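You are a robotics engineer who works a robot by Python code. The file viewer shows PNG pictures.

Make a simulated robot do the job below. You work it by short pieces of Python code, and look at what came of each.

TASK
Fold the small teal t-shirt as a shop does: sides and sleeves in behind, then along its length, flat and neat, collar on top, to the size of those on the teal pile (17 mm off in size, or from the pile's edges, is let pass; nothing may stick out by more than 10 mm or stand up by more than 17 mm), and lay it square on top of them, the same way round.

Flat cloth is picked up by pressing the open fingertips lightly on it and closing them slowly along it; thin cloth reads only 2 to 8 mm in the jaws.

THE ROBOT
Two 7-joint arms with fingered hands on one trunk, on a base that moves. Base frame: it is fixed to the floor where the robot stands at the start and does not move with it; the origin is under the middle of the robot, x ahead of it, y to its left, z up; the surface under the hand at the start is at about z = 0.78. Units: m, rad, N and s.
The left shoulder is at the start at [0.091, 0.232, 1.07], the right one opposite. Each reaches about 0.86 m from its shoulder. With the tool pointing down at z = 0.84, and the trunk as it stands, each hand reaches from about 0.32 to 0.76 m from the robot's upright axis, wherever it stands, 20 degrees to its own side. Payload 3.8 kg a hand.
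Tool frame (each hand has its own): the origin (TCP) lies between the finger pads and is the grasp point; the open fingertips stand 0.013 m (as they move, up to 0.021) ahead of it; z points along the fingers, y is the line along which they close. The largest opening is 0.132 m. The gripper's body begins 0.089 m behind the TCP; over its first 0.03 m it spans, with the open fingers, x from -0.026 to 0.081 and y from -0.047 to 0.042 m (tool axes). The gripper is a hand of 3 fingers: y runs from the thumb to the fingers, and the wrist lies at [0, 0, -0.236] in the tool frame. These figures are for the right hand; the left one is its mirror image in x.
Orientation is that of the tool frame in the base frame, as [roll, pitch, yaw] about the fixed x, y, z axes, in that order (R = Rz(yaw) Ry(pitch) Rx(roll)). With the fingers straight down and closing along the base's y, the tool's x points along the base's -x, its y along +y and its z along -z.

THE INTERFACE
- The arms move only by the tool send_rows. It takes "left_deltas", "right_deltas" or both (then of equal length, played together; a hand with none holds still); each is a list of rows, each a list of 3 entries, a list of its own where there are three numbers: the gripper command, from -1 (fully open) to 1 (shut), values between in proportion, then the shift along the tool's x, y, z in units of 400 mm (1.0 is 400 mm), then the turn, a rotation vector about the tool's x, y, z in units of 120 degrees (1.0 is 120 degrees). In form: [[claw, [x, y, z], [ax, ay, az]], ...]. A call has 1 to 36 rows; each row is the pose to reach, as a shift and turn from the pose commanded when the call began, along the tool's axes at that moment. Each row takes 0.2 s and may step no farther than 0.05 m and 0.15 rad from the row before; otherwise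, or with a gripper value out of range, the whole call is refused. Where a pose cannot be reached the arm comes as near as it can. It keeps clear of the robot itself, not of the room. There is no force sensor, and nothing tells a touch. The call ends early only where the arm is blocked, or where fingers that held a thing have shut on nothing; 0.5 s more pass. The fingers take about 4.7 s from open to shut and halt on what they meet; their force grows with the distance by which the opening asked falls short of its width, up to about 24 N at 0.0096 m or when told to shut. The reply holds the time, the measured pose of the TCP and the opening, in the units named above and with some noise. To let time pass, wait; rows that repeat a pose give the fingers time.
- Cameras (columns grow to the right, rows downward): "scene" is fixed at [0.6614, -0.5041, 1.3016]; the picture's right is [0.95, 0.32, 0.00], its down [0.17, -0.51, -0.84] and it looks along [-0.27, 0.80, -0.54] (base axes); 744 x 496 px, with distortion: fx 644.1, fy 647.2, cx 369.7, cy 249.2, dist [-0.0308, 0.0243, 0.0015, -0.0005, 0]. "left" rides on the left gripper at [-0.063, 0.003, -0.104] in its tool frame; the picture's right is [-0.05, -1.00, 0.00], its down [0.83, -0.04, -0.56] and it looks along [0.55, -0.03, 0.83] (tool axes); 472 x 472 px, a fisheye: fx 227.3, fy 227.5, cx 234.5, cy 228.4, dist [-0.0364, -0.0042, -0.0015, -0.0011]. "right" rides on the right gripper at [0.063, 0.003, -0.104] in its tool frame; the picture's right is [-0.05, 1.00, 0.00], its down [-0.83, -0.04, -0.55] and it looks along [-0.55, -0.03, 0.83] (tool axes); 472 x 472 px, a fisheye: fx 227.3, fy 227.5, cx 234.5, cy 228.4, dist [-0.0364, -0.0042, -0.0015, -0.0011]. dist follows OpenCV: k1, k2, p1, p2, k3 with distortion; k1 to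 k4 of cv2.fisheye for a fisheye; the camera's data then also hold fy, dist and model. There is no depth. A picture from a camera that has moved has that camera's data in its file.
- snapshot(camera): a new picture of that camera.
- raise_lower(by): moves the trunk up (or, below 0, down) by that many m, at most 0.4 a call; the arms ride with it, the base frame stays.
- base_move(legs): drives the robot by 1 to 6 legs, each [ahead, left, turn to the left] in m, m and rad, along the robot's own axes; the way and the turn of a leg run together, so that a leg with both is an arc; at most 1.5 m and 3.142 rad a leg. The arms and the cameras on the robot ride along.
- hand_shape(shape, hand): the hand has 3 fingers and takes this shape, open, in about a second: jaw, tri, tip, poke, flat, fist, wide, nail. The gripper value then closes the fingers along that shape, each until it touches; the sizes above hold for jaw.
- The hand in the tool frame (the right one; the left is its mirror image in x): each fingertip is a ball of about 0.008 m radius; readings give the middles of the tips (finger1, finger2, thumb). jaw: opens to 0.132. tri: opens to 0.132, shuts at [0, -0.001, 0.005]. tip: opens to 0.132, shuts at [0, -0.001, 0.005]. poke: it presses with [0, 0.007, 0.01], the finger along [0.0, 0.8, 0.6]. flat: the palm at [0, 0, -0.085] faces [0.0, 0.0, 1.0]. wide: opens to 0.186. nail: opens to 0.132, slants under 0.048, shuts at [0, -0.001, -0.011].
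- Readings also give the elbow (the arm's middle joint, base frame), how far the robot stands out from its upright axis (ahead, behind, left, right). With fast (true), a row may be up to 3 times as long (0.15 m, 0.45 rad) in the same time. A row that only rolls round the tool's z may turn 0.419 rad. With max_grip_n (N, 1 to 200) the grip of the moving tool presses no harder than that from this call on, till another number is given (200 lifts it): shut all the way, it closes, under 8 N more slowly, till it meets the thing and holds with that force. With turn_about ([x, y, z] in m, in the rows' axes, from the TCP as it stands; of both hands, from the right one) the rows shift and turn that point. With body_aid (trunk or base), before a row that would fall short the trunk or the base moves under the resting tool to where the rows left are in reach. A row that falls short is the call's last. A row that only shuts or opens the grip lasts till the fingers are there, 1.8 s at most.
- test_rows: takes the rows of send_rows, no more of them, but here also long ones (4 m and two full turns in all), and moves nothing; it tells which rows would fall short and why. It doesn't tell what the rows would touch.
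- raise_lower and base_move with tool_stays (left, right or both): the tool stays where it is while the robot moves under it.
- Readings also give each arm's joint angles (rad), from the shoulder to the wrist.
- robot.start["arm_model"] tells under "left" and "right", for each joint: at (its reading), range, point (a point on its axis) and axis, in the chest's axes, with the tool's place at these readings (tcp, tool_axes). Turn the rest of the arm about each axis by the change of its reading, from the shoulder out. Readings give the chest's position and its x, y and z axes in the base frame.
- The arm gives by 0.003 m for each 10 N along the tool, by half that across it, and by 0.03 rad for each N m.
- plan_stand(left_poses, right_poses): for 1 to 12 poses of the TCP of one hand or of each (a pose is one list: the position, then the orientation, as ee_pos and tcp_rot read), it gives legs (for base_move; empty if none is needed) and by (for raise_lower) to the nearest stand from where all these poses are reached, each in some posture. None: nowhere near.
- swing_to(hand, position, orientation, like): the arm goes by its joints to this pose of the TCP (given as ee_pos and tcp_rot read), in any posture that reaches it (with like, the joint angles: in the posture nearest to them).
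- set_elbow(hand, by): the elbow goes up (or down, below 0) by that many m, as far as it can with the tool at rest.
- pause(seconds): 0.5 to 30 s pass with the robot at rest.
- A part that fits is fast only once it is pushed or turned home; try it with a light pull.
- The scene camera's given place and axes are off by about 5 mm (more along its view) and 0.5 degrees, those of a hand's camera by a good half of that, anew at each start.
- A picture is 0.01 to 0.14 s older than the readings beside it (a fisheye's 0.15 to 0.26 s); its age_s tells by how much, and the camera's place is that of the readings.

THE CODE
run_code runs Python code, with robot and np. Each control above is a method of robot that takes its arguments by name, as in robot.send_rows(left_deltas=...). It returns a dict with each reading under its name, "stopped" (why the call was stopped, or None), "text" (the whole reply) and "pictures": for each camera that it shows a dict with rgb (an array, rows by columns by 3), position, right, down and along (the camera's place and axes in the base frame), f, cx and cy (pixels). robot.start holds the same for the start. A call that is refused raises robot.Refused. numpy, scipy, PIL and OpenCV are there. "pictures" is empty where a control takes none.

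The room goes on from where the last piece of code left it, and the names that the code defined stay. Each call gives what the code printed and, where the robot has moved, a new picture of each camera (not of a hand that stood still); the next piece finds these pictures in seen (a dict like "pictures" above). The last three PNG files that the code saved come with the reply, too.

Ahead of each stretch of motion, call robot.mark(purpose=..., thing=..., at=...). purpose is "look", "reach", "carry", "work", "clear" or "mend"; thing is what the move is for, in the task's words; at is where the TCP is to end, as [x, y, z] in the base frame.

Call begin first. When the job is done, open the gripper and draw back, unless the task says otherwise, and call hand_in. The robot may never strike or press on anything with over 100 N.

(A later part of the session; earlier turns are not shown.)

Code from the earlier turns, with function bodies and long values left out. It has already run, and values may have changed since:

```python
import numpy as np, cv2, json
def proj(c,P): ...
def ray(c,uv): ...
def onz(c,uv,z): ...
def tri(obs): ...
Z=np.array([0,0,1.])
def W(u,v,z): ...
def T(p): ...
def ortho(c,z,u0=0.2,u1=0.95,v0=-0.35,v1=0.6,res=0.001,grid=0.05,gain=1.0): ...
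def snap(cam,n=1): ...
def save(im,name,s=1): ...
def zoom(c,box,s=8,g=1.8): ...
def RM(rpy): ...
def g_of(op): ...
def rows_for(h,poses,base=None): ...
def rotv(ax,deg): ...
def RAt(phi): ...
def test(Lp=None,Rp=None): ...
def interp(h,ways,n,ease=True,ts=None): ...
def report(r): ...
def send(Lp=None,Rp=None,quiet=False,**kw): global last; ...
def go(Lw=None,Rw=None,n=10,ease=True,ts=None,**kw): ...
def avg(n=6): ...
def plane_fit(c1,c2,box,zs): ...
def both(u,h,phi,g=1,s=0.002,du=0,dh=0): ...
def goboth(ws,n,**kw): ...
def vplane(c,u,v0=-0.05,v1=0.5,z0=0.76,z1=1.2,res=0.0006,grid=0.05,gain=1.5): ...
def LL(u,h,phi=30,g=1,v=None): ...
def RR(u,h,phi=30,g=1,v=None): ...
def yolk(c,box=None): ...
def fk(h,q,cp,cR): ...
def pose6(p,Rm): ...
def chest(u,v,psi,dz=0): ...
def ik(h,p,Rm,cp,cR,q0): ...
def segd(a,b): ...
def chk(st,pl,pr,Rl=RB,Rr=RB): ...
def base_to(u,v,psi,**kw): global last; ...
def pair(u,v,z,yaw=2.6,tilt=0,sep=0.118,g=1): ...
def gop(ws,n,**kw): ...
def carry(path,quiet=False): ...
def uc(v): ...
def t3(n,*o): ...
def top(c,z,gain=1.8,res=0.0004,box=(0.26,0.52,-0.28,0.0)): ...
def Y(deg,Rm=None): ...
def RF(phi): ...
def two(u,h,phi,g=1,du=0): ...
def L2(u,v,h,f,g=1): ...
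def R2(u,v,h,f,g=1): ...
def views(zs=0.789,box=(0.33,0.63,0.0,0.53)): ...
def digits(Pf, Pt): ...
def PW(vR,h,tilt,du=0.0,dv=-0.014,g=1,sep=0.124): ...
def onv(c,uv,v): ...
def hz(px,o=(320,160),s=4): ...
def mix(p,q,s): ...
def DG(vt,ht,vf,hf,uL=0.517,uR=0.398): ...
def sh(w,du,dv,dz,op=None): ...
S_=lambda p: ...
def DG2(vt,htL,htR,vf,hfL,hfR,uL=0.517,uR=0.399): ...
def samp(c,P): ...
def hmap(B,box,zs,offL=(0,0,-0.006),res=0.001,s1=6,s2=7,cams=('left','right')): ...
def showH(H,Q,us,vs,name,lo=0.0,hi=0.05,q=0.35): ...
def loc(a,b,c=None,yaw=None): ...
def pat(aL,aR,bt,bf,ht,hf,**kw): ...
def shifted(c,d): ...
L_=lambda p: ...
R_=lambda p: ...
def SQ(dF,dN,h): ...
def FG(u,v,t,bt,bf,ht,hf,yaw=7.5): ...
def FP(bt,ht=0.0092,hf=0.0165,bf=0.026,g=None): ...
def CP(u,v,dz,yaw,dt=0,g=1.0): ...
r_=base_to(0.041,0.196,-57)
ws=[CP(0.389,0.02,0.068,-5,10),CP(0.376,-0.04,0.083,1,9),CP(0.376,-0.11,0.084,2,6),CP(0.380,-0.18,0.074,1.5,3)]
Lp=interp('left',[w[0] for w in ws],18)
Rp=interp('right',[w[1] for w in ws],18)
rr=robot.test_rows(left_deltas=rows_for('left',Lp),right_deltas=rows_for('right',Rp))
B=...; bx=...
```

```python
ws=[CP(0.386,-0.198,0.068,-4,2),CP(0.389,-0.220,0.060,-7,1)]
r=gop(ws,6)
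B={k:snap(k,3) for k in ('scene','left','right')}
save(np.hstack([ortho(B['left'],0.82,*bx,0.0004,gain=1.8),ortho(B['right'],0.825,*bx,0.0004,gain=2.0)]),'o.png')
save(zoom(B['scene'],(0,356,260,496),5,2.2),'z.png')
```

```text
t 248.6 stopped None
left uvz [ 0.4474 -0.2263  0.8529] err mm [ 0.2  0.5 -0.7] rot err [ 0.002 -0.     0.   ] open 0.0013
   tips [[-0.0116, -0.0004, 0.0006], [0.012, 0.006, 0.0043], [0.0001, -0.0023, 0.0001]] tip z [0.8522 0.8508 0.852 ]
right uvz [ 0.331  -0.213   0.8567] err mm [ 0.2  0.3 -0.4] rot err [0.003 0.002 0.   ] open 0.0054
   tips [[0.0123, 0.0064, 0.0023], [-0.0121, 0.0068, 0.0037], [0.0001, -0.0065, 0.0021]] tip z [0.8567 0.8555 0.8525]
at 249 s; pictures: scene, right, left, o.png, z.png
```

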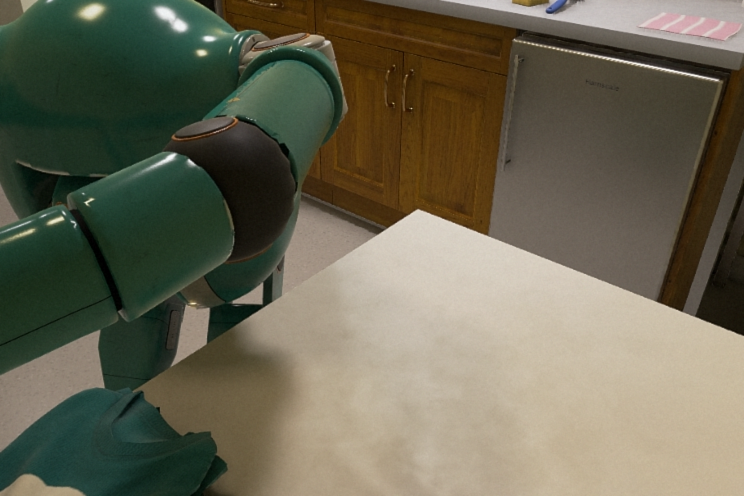

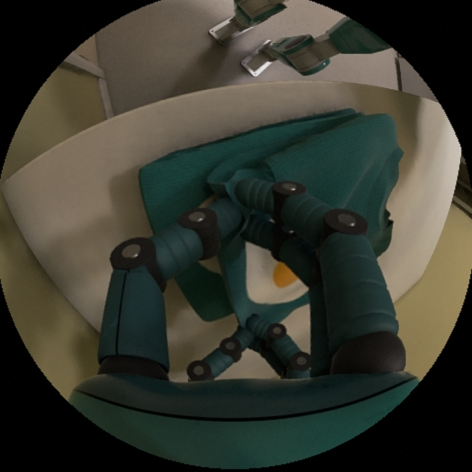

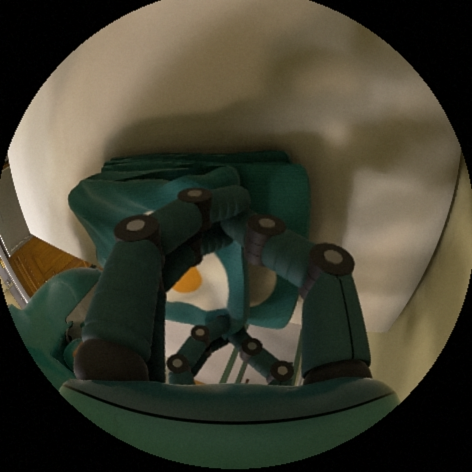

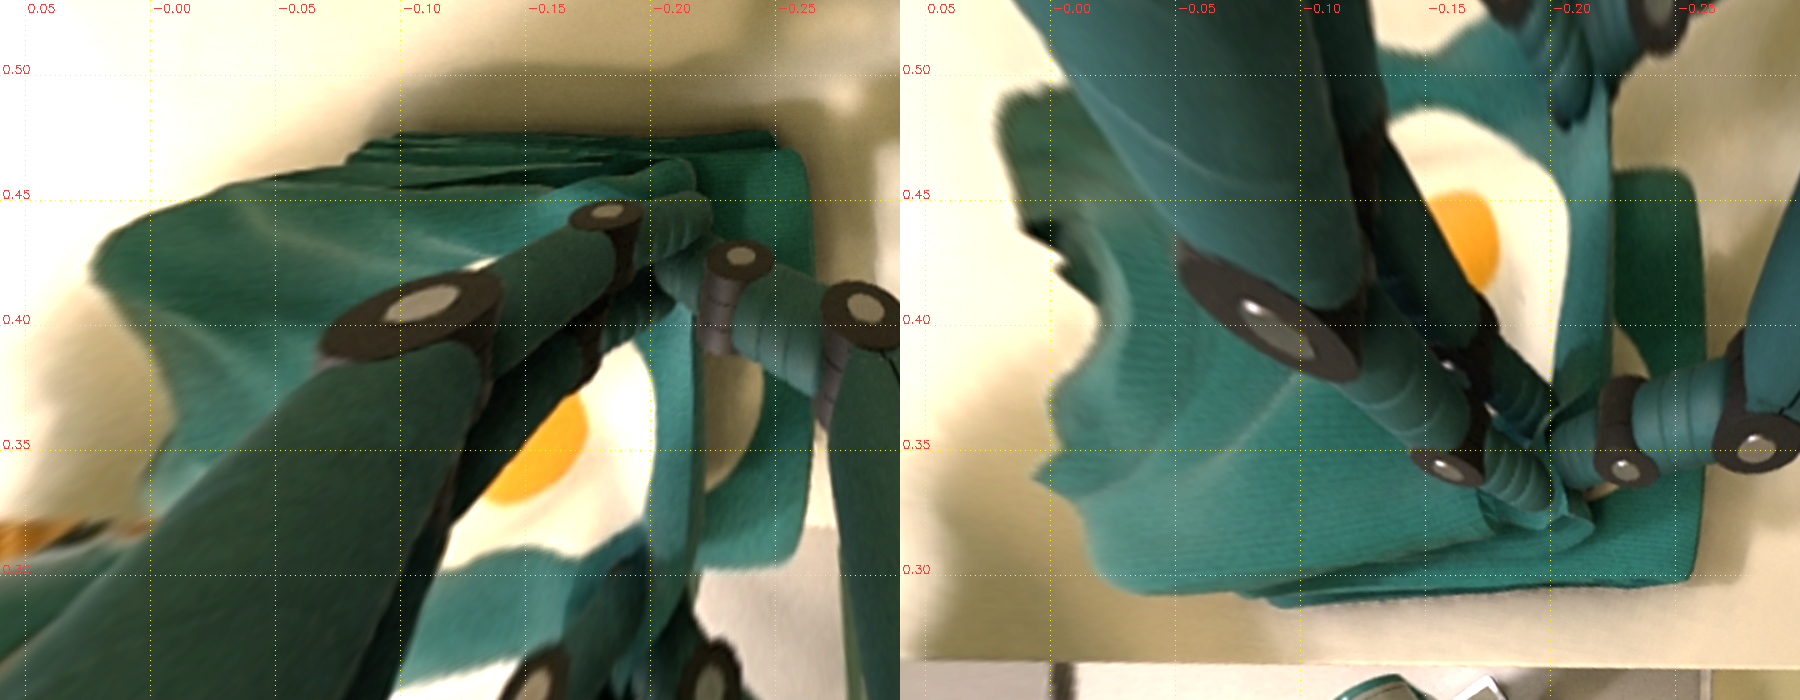

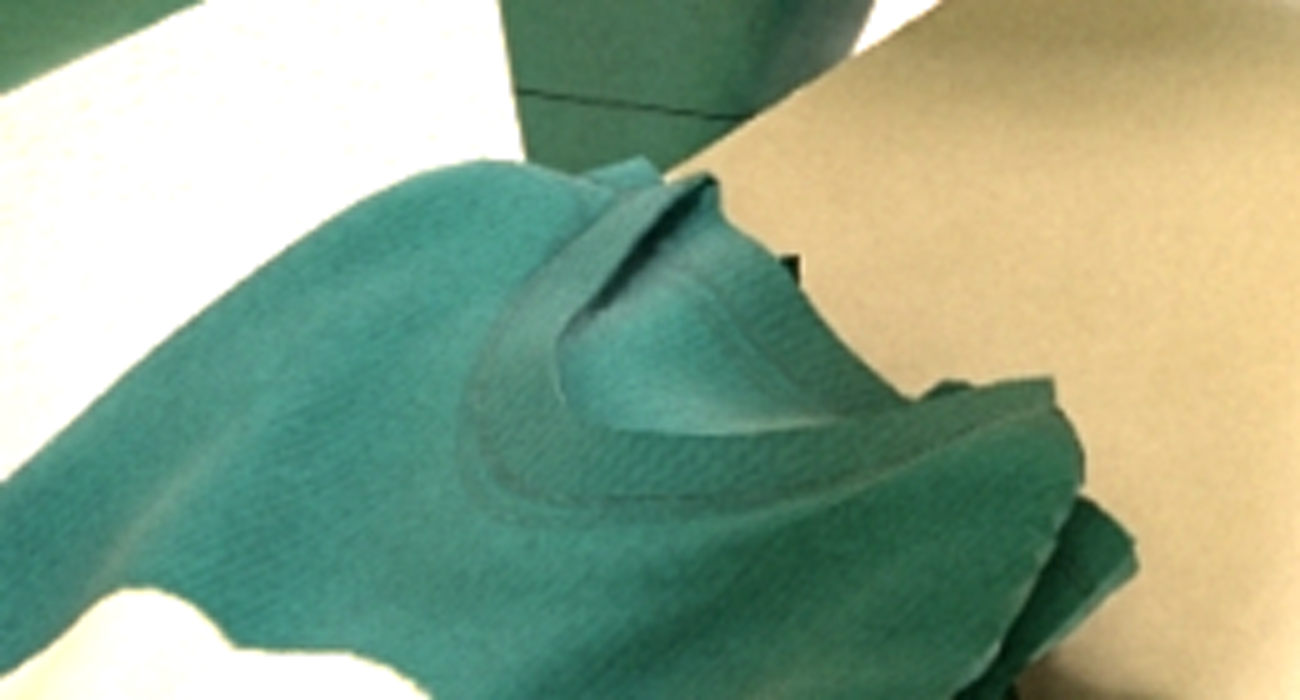

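```python
ws=[CP(0.386,-0.238,0.055,-7,0),CP(0.383,-0.252,0.047,-6,-1)]
Lp=interp('left',[w[0] for w in ws],6);Rp=interp('right',[w[1] for w in ws],6)
rr=robot.test_rows(left_deltas=rows_for('left',Lp),right_deltas=rows_for('right',Rp)); print(rr['text'].split('\n')[0])
if rr['text'].startswith('every row'):
    r=send(Lp,Rp); print(T(r['right_elbow']))
    B={k:snap(k,3) for k in ('scene','left','right')}
    bx=(0.25,0.53,-0.30,0.02)
    save(np.hstack([ortho(B['left'],0.822,*bx,0.0004,gain=1.8),ortho(B['right'],0.828,*bx,0.0004,gain=2.0)]),'o.png')
    save(np.hstack([zoom(B['left'],(20,100,392,380),2.5,2.0),zoom(B['right'],(80,100,452,380),2.5,2.2)]),'h.png')
    save(zoom(B['scene'],(0,356,260,496),5,2.2),'z.png')
```

```text
every row is in reach
t 250.3 stopped None
left uvz [ 0.4411 -0.2572  0.8406] err mm [-0.2  0.6  0. ] rot err [-0.    -0.005 -0.003] open 0.0013
   tips [[-0.0116, -0.0004, 0.0006], [0.012, 0.006, 0.0043], [0.0001, -0.0023, 0.0001]] tip z [0.84   0.8382 0.8398]
right uvz [ 0.3249 -0.2453  0.845 ] err mm [0.1 1.  0.9] rot err [-0.003 -0.002 -0.004] open 0.0054
   tips [[0.0123, 0.0064, 0.0023], [-0.0121, 0.0068, 0.0037], [0.0001, -0.0065, 0.0021]] tip z [0.8447 0.8435 0.8411]
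[ 0.01785249 -0.30730914  1.0641    ]
at 250 s; pictures: scene, right, left, o.png, h.png, z.png
```

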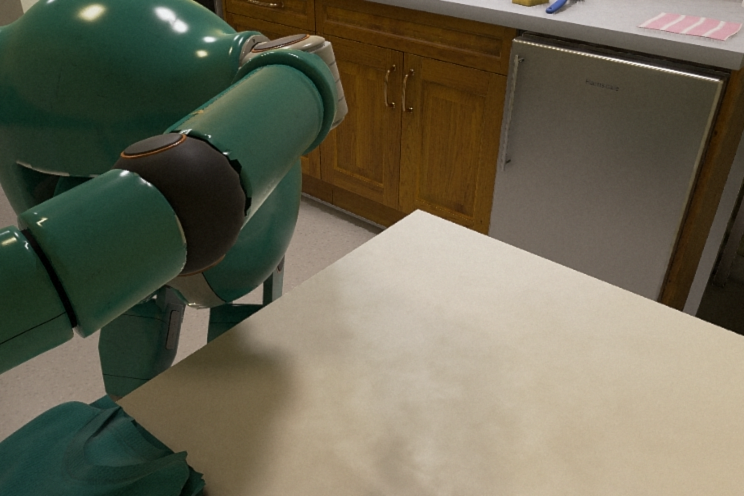

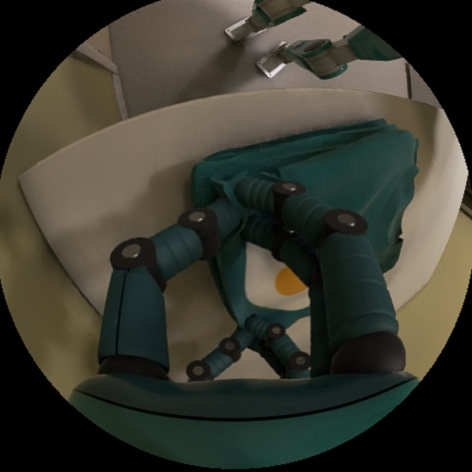

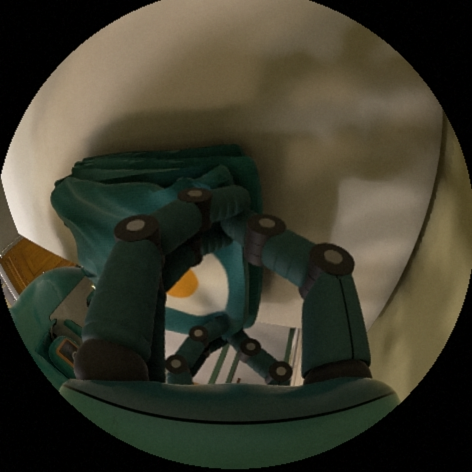

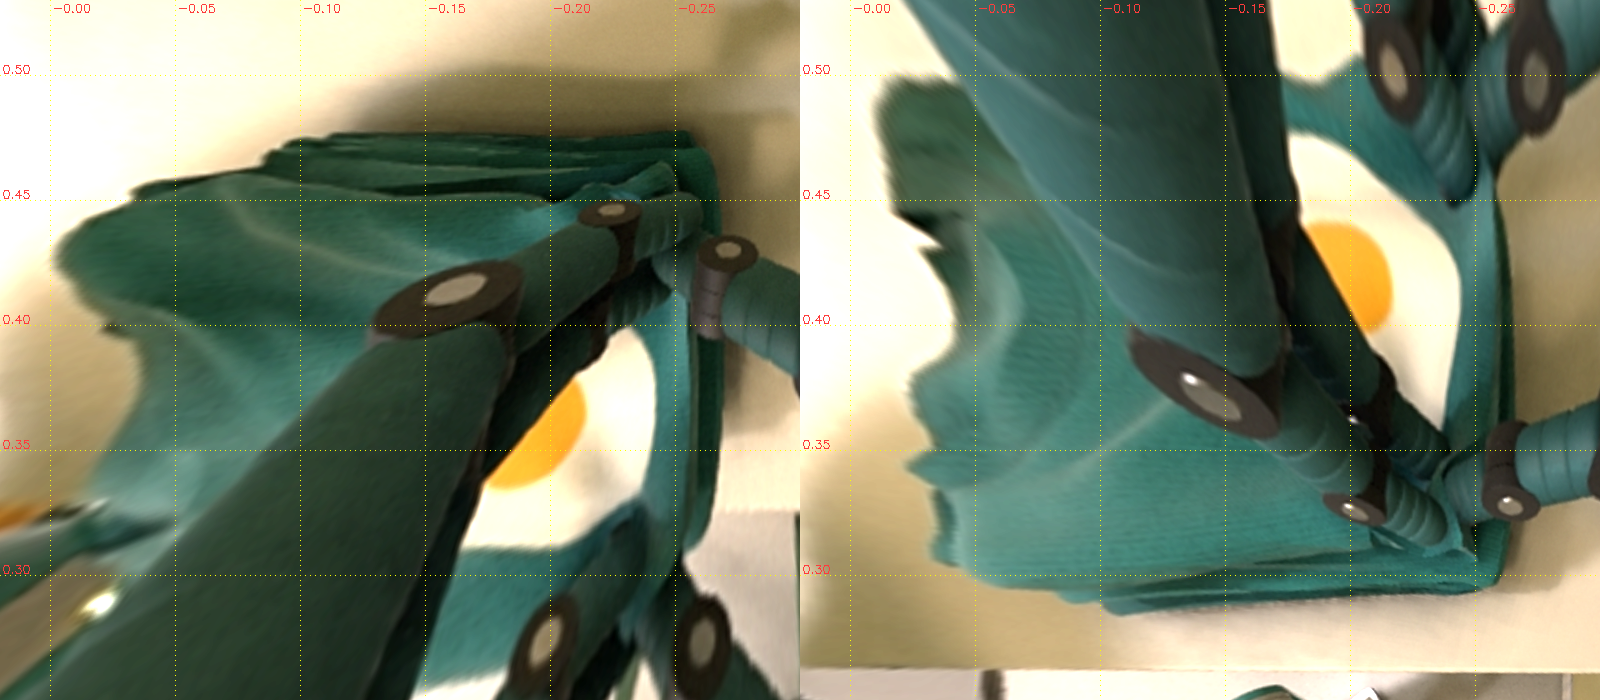

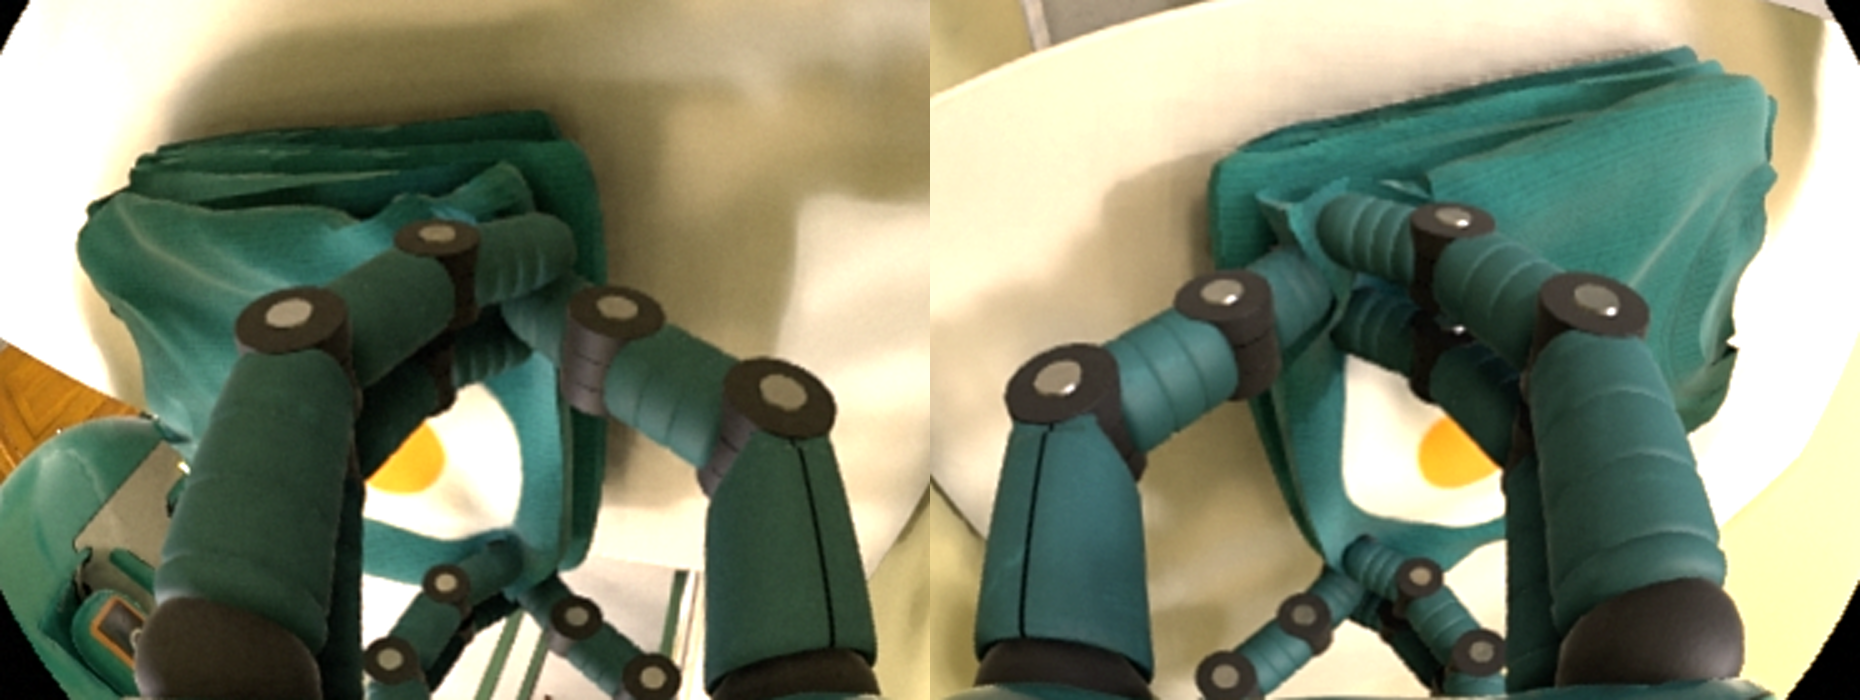

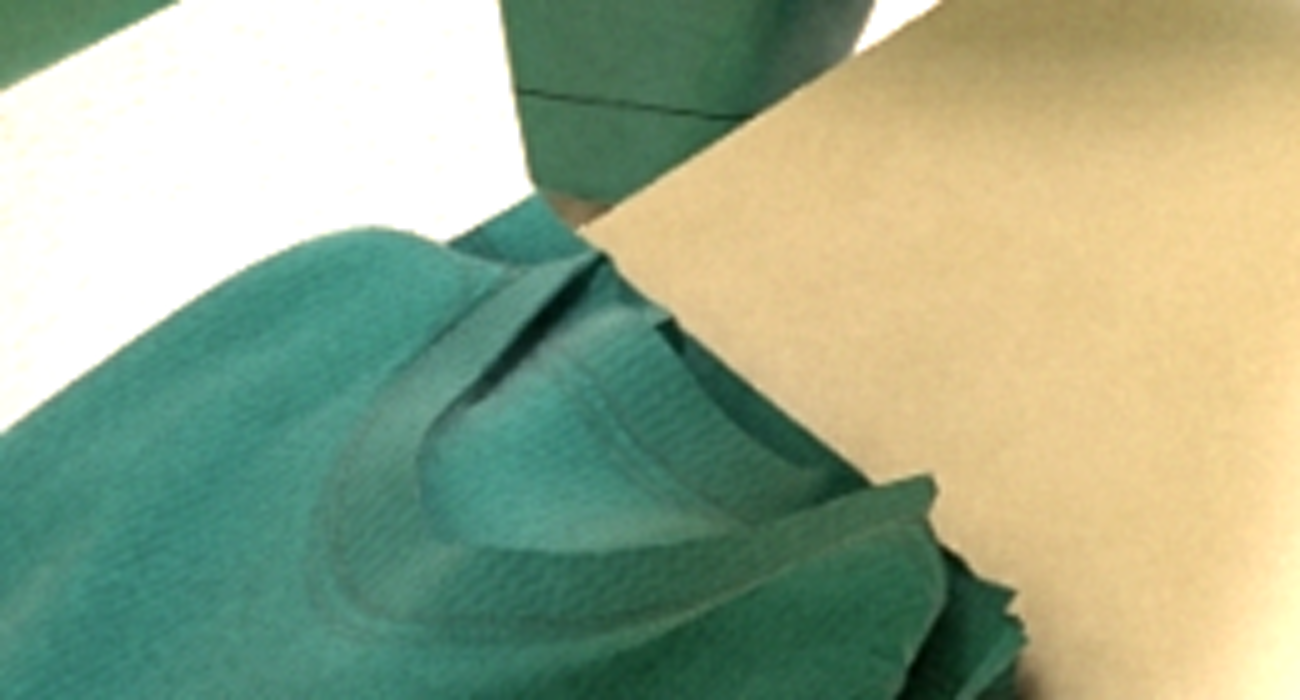

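```python
SC=shifted(B['scene'],W(-0.009,-0.009,0)); BL=shifted(B['left'],0.005*Z)
S_=lambda p:(SC,hz(p,(0,356),5)); L_=lambda p:(BL,hz(p,(20,100),2.5)); R_=lambda p:(B['right'],hz((p[0]-930,p[1]),(80,100),2.5))
t3('near neck',S_((603,255)),R_((1776,176)))
t3('near hem',S_((538,193)),R_((1772,97)))
t3('far neck',S_((932,477)),L_((105,310)))
t3('far neck R',S_((932,477)),R_((1738,348)))
t3('far hem',S_((1015,592)),L_((88,205)))
save(np.hstack([zoom(B['left'],(30,130,150,280),7,2.0),zoom(B['right'],(330,110,450,260),7,2.2)]),'h.png')
```

```text
near neck [ 0.33   -0.063   0.8468] [[0.0, -0.9], [-0.7, 0.2]]
near hem [ 0.3001 -0.0599  0.8399] [[-0.0, 0.4], [0.3, -0.1]]
far neck [ 0.4142 -0.0538  0.8418] [[-2.1, -2.7], [0.4, -2.7]]
far neck R [ 0.4186 -0.0541  0.8444] [[0.2, -1.9], [-1.2, 0.3]]
far hem [ 0.4565 -0.0634  0.8428] [[2.8, 5.8], [-1.6, 5.0]]
at 250 s; pictures: h.png
```

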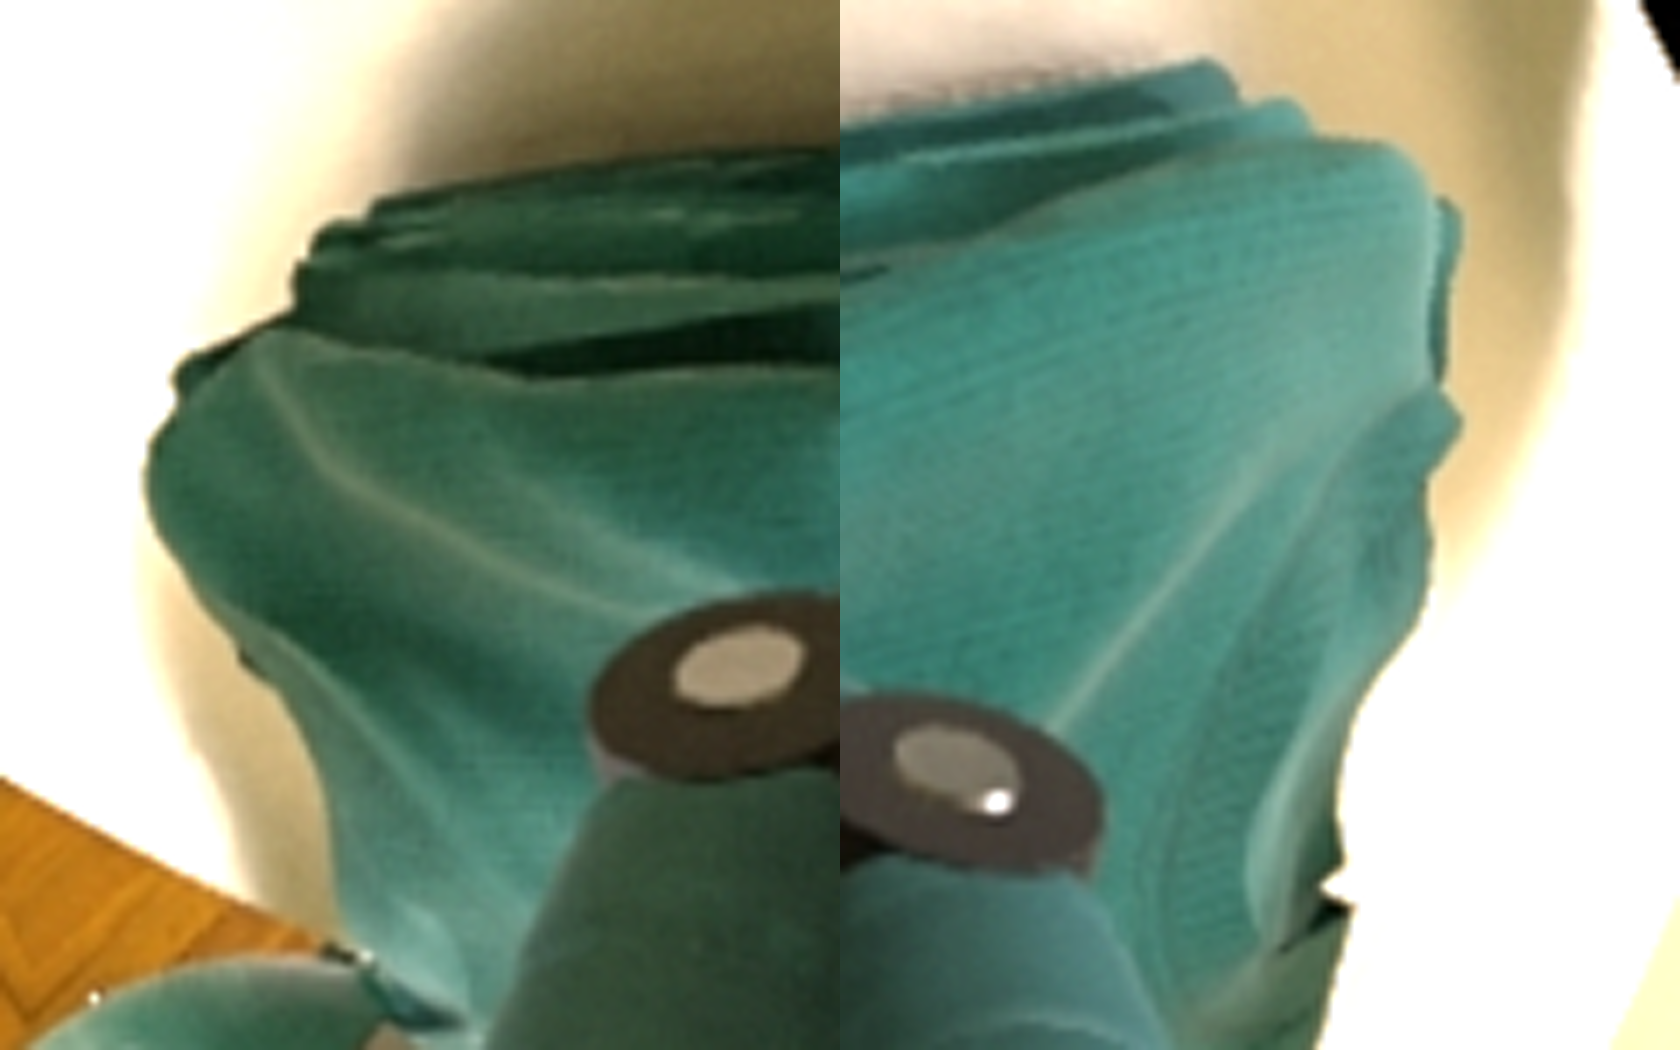

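```python
seq=[(-0.253,0.047,-1.5,0.012),(-0.256,0.048,-3,0.017),(-0.259,0.050,-5,0.022),(-0.261,0.055,-7,0.027),(-0.262,0.066,-9,0.032),(-0.260,0.083,-11,0.037),(-0.25,0.10,-13,0.042),(-0.228,0.115,-15,0.047),(-0.20,0.125,-16,0.052),(-0.175,0.13,-17,0.057),(-0.165,0.132,-17,0.062)]
rows=[CP(0.383,v,dz,np.interp(i,[4,10],[-6,1]),dt,g_of(o)) for i,(v,dz,dt,o) in enumerate(seq)]
robot.mark(purpose='clear',thing='folded small teal t-shirt',at=rows[-1][1][0].tolist())
r=send([x[0] for x in rows],[x[1] for x in rows])
B={k:snap(k,4) for k in ('scene','left','right')}
save(np.hstack([top(B['left'],0.832,1.8,box=bx),top(B['right'],0.838,2.0,box=bx)]),'o.png')
save(np.hstack([zoom(B['left'],(80,110,380,330),3,1.9),zoom(B['right'],(90,110,390,330),3,2.1)]),'h.png')
save(zoom(B['scene'],(0,356,260,496),5,2.2),'z.png')
```

```text
t 253.0 stopped None
left uvz [ 0.4413 -0.1632  0.9258] err mm [-0.2  0.4  0.2] rot err [-0.001 -0.004 -0.003] open 0.0611
   tips [[-0.0118, 0.0393, 0.0055], [0.0119, 0.0373, 0.0059], [0.0003, -0.0399, 0.0041]] tip z [0.9212 0.9207 0.9208]
right uvz [ 0.3241 -0.1666  0.9289] err mm [-0.4 -0.2 -0.2] rot err [-0.003 -0.    -0.   ] open 0.0614
   tips [[0.0116, 0.0376, 0.0052], [-0.0116, 0.0375, 0.0053], [-0.0001, -0.0407, 0.0034]] tip z [0.9245 0.9244 0.9247]
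at 253 s; pictures: scene, right, left, o.png, h.png, z.png
```

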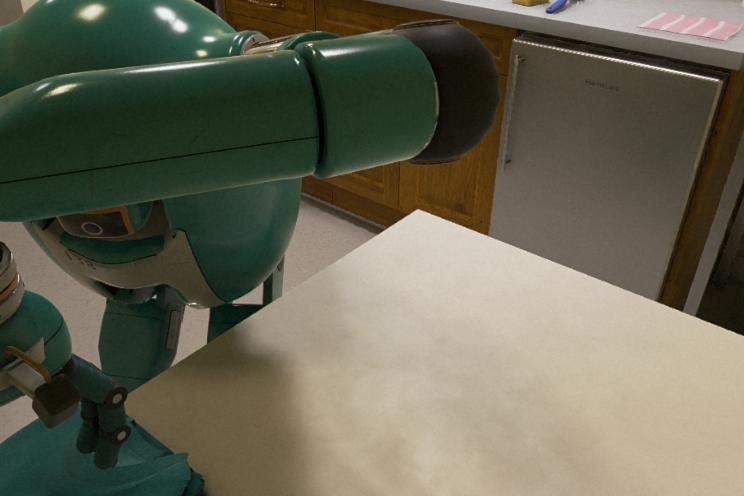

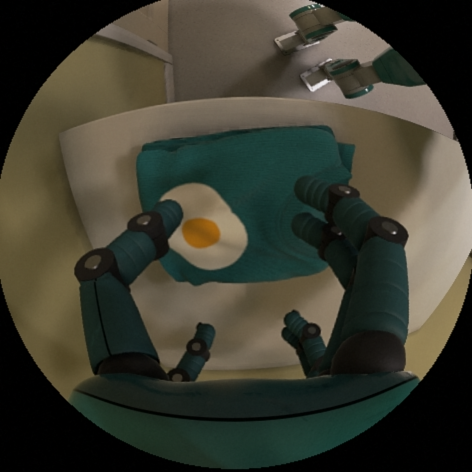

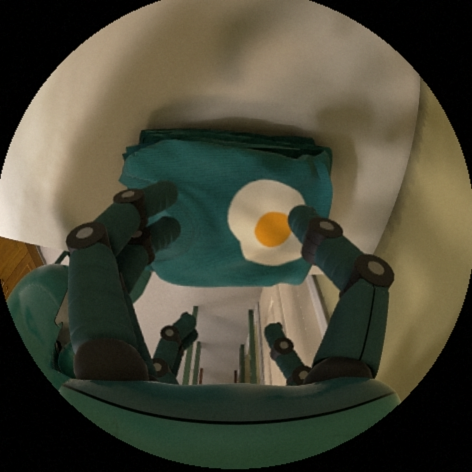

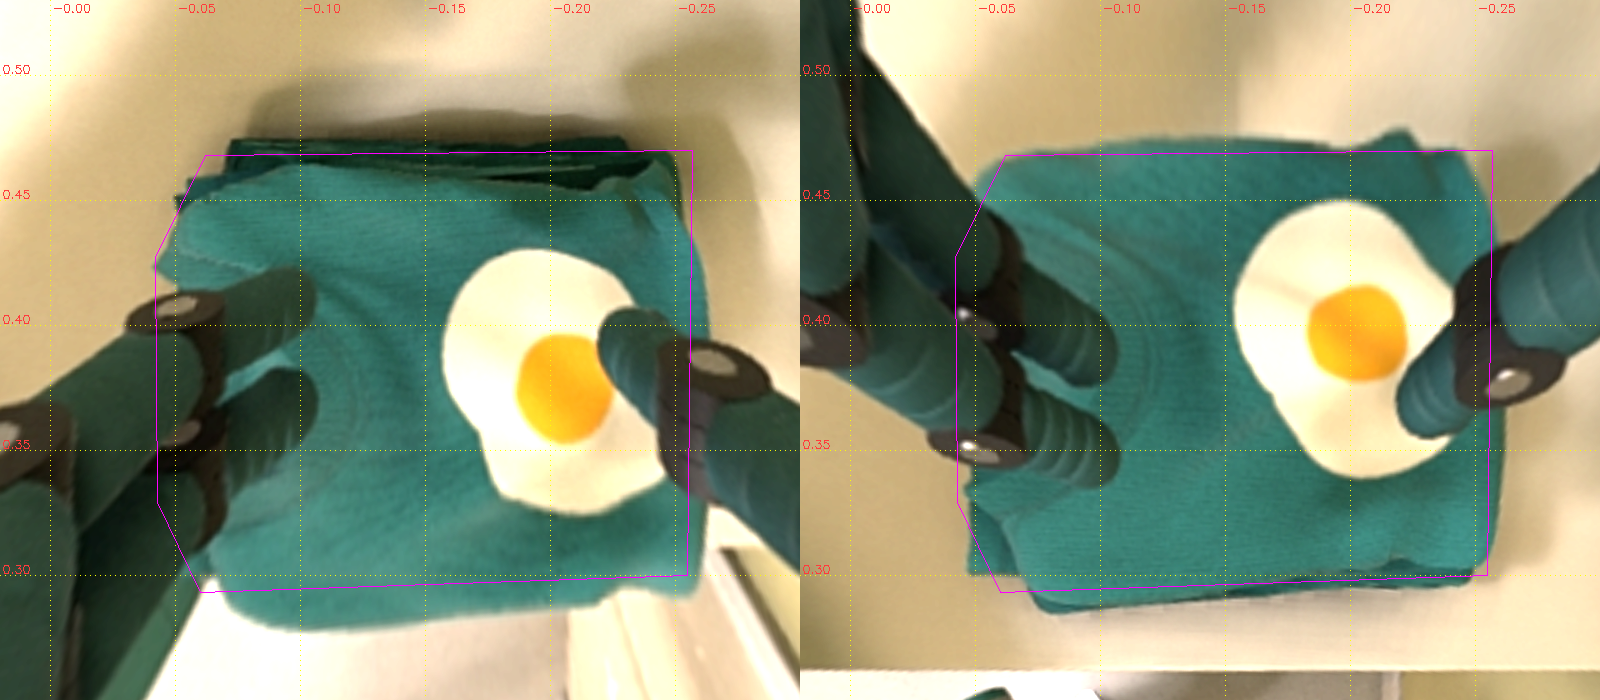

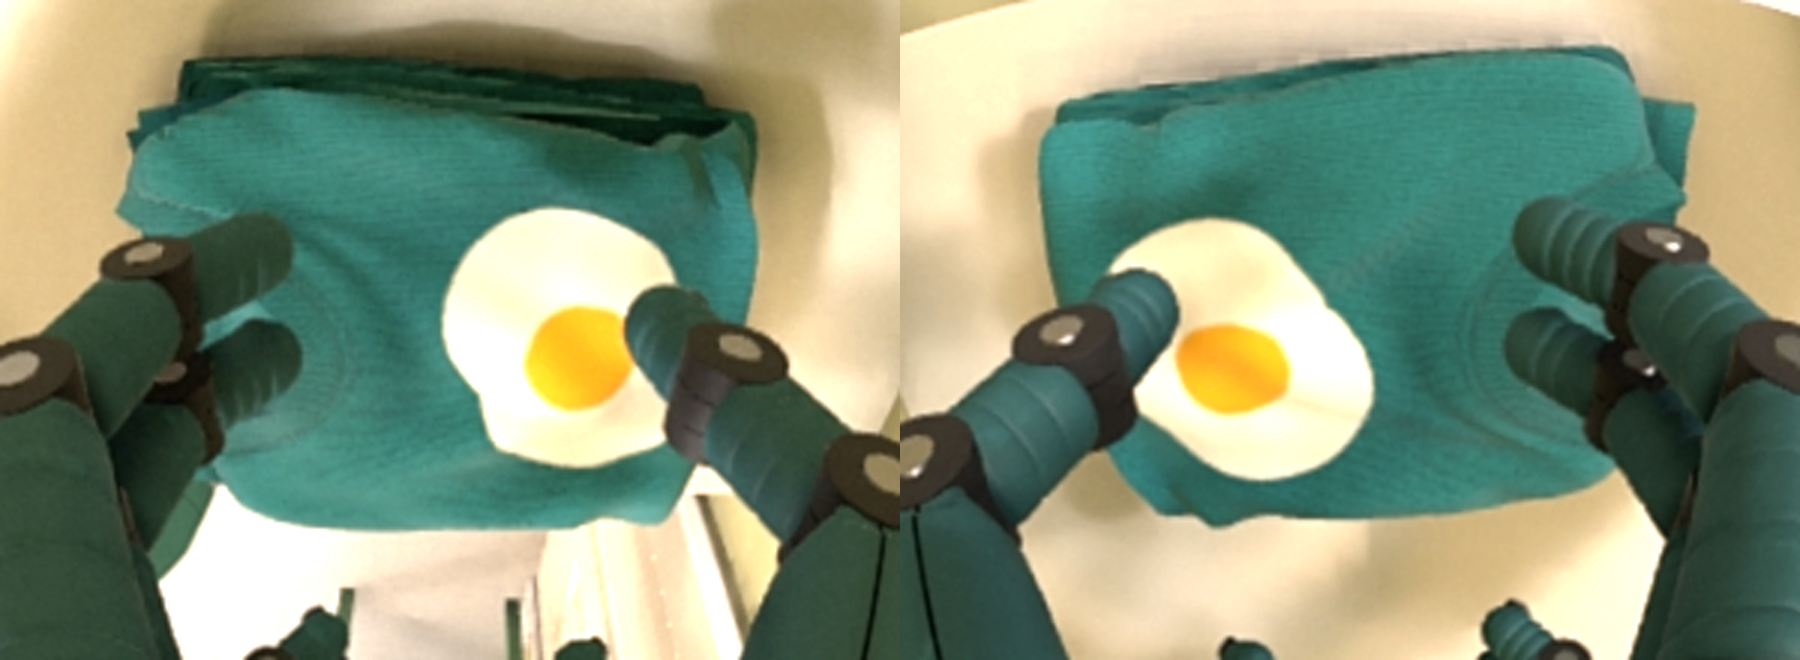

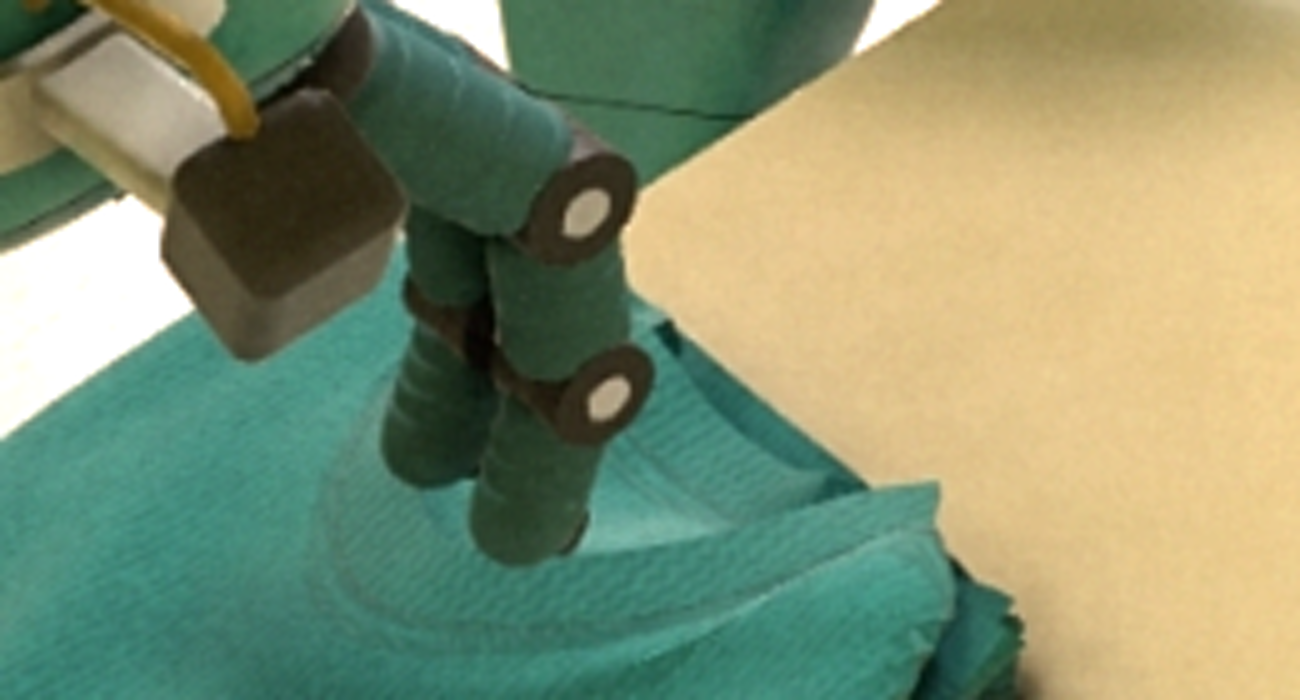

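```python
BL=shifted(B['left'],0.006*Z); SC=shifted(B['scene'],W(-0.009,-0.009,0))
L_=lambda p:(BL,hz(p,(80,110),3)); R_=lambda p:(B['right'],hz((p[0]-900,p[1]),(90,110),3))
t3('yolk',(BL,yolk(B['left'],(245,200,300,255))),(B['right'],yolk(B['right'],(170,205,230,260))))
t3('far bump',L_((688,135)),R_((1217,526)))
t3('far fold corner',L_((738,122)),R_((1160,513)))
t3('near fold corner',L_((662,523)),R_((1047,130)))
t3('near dent',L_((607,517)),R_((1150,126)))
t3('white notch',L_((480,392)),R_((1325,303)))
t3('far neck',L_((117,212)),(SC,hz((938,484),(0,356),5)))
t3('near hem',R_((1695,104)),(SC,hz((538,193),(0,356),5)))
save(np.hstack([zoom(B['left'],(270,125,350,205),11,2.2),zoom(B['right'],(125,125,205,205),11,2.4)]),'h.png')
save(zoom(B['right'],(125,230,245,300),10,2.4),'z.png')
us,vs,sc=hmap(B,(0.28,0.48,-0.275,-0.03),np.arange(0.82,0.87,0.001)); zs=np.arange(0.82,0.87,0.001)
showH(zs[sc.argmax(0)]-0.82,sc.max(0),us,vs,'H.png')
```

```text
yolk [ 0.3855 -0.2007  0.853 ] [[-0.8, -0.2], [-0.9, 0.1]]
far bump [ 0.4626 -0.2192  0.8533] [[-4.1, -0.8], [-2.8, 0.8]]
far fold corner [ 0.4665 -0.2424  0.8411] [[-0.1, -0.1], [-0.1, 0.0]]
near fold corner [ 0.303  -0.2507  0.8473] [[-1.9, -0.6], [-2.7, 0.8]]
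near dent [ 0.3064 -0.2223  0.8472] [[-4.9, -0.9], [-6.9, 1.7]]
white notch [ 0.3657 -0.1701  0.8485] [[-1.5, -0.1], [-1.6, 0.1]]
far neck [ 0.4349 -0.0608  0.8633] [[2.8, -1.9], [1.1, -3.7]]
near hem [ 0.2997 -0.0556  0.843 ] [[-5.1, -0.4], [3.0, -4.6]]
at 253 s; pictures: h.png, z.png, H.png
```

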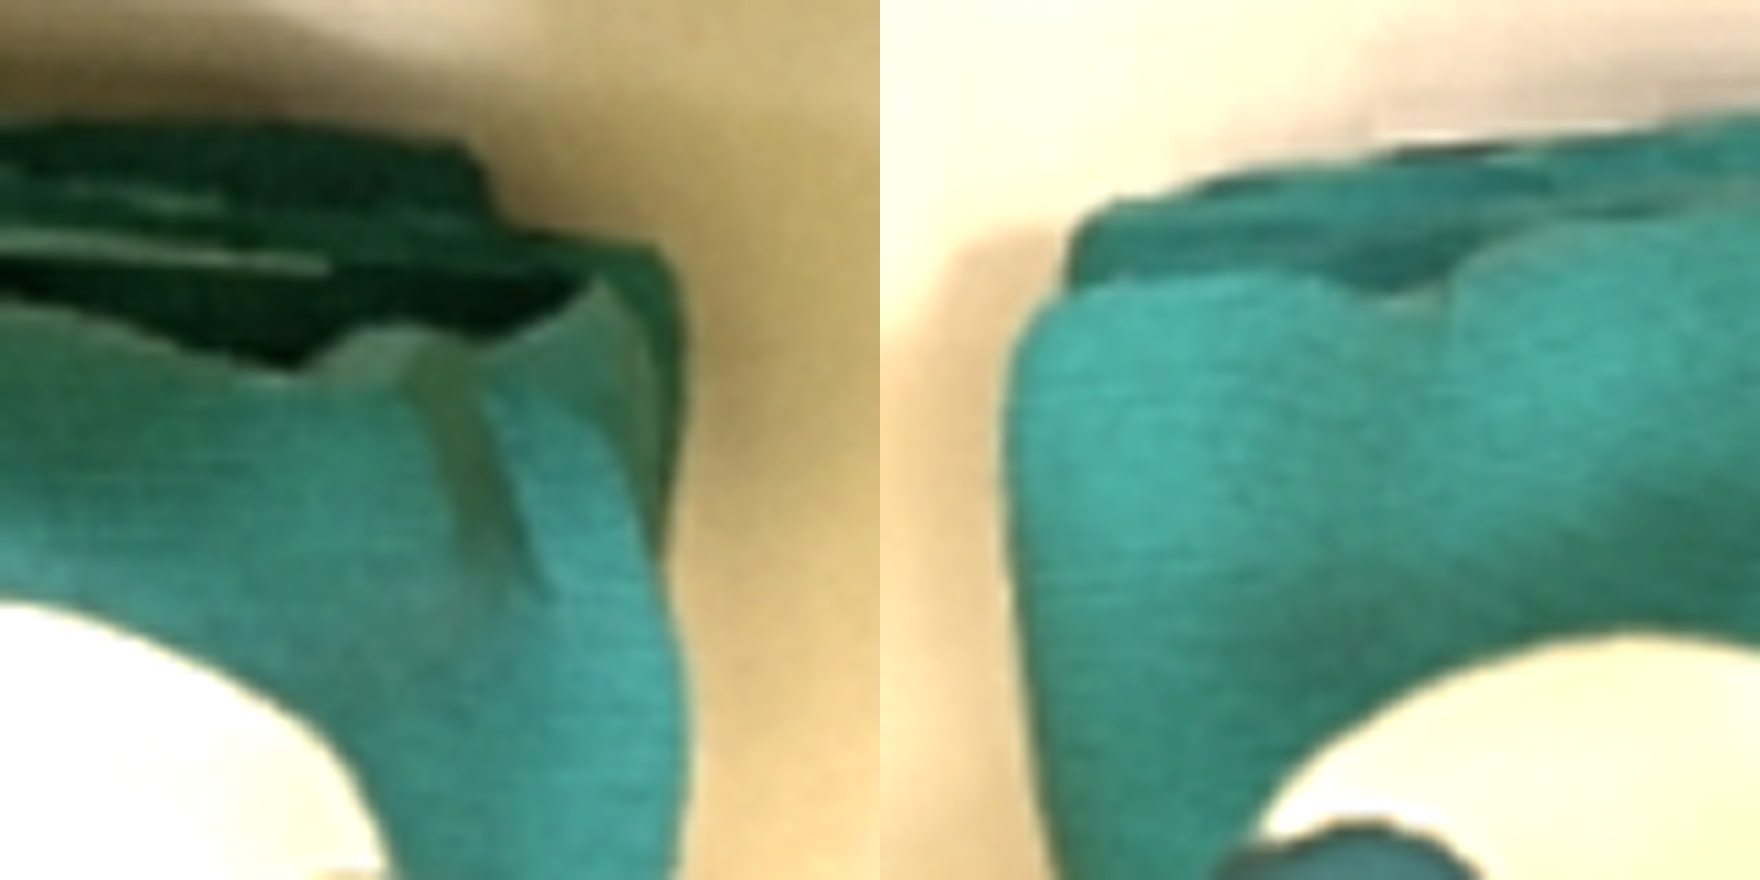

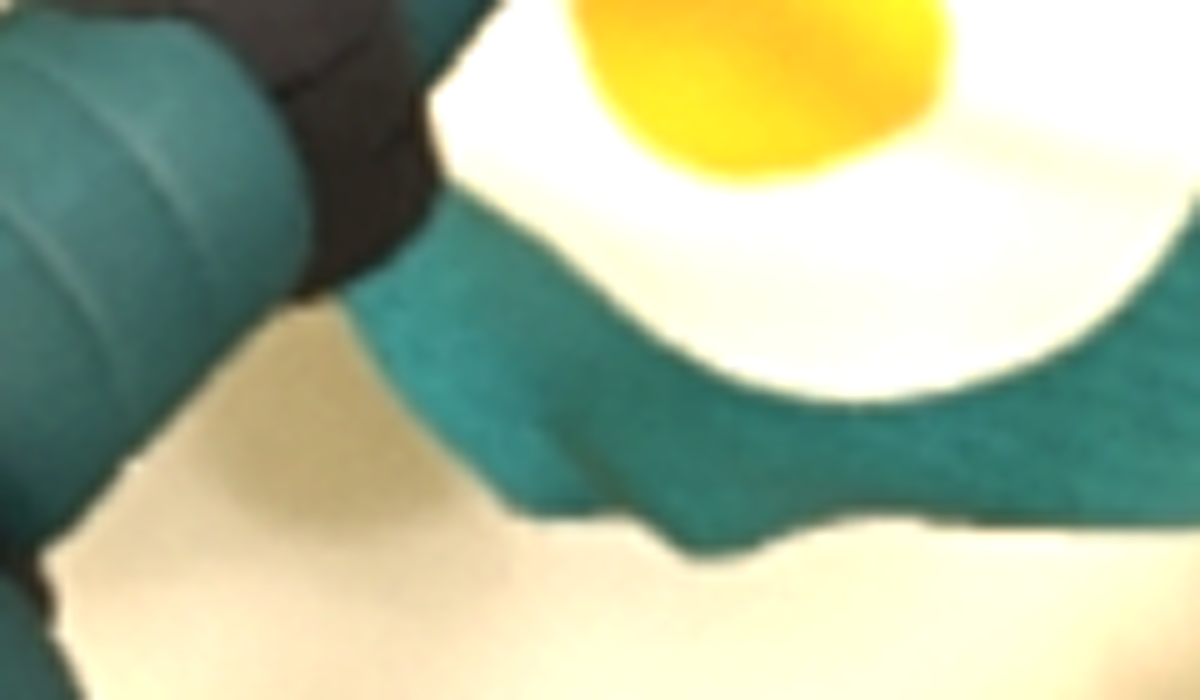

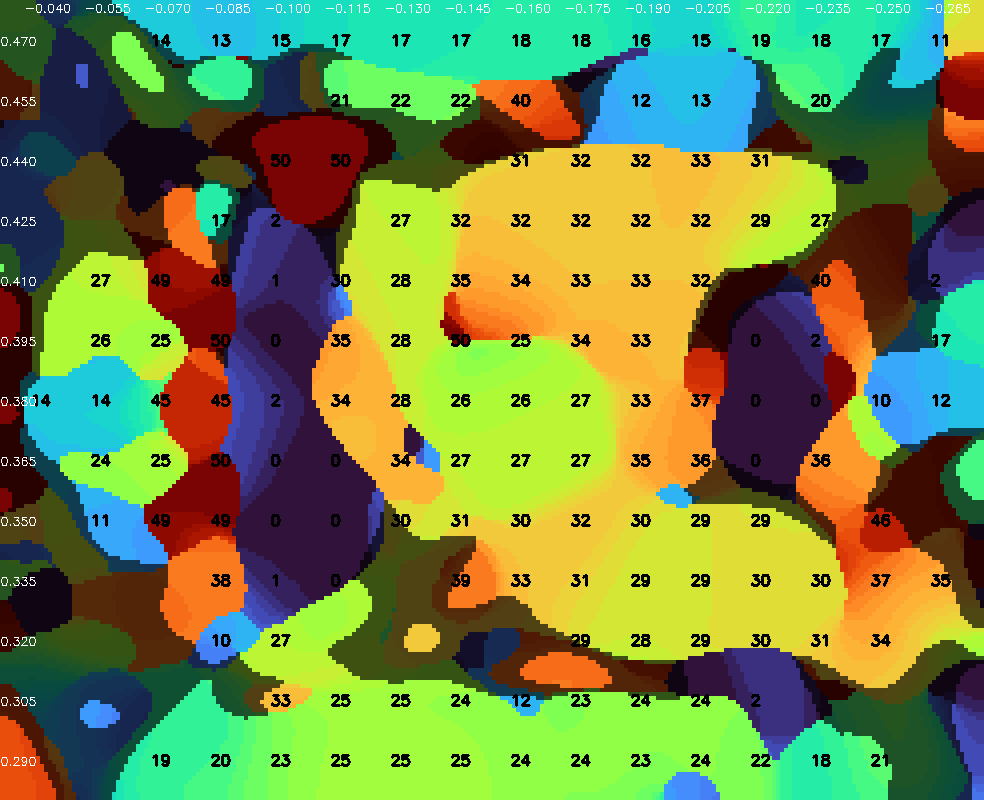

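```python
def PP(uL,uR,vt,vf,zt,zf,vtL=None):
    return (digits((uL-0.002,vf,zf-0.005),(uL,vt if vtL is None else vtL,zt-0.005)),digits((uR-0.002,vf,zf),(uR,vt,zt)))
A1=PP(0.447,0.318,-0.232,-0.092,0.842,0.843,vtL=-0.224)
robot.mark(purpose='work',thing='pat the folded small teal t-shirt flat',at=A1[1][0].tolist())
r=gop([sh(A1,0,0,0.04),sh(A1,0,0,0.022),A1],16,ts=[0.62,0.8,1])
B={k:snap(k,3) for k in ('scene','left','right')}
save(np.hstack([zoom(B['left'],(30,120,440,380),2.2,2.0),zoom(B['right'],(40,120,450,380),2.2,2.2)]),'h.png')
```

```text
t 256.7 stopped None
left uvz [ 0.4456 -0.1578  0.8422] err mm [-0.4  0.3  0.2] rot err [-0.002 -0.002 -0.003] open 0.1158
   tips [[-0.0115, 0.0654, 0.005], [0.012, 0.0664, 0.0046], [-0.0003, -0.0685, 0.0037]] tip z [0.8381 0.8385 0.8376]
right uvz [ 0.3165 -0.162   0.8476] err mm [-0.5  0.   0.6] rot err [0.006 0.    0.003] open 0.1242
   tips [[0.0125, 0.0674, 0.0068], [-0.0122, 0.0668, 0.0065], [-0.0002, -0.0665, 0.0057]] tip z [0.8422 0.8425 0.8405]
at 257 s; pictures: scene, right, left, h.png
```

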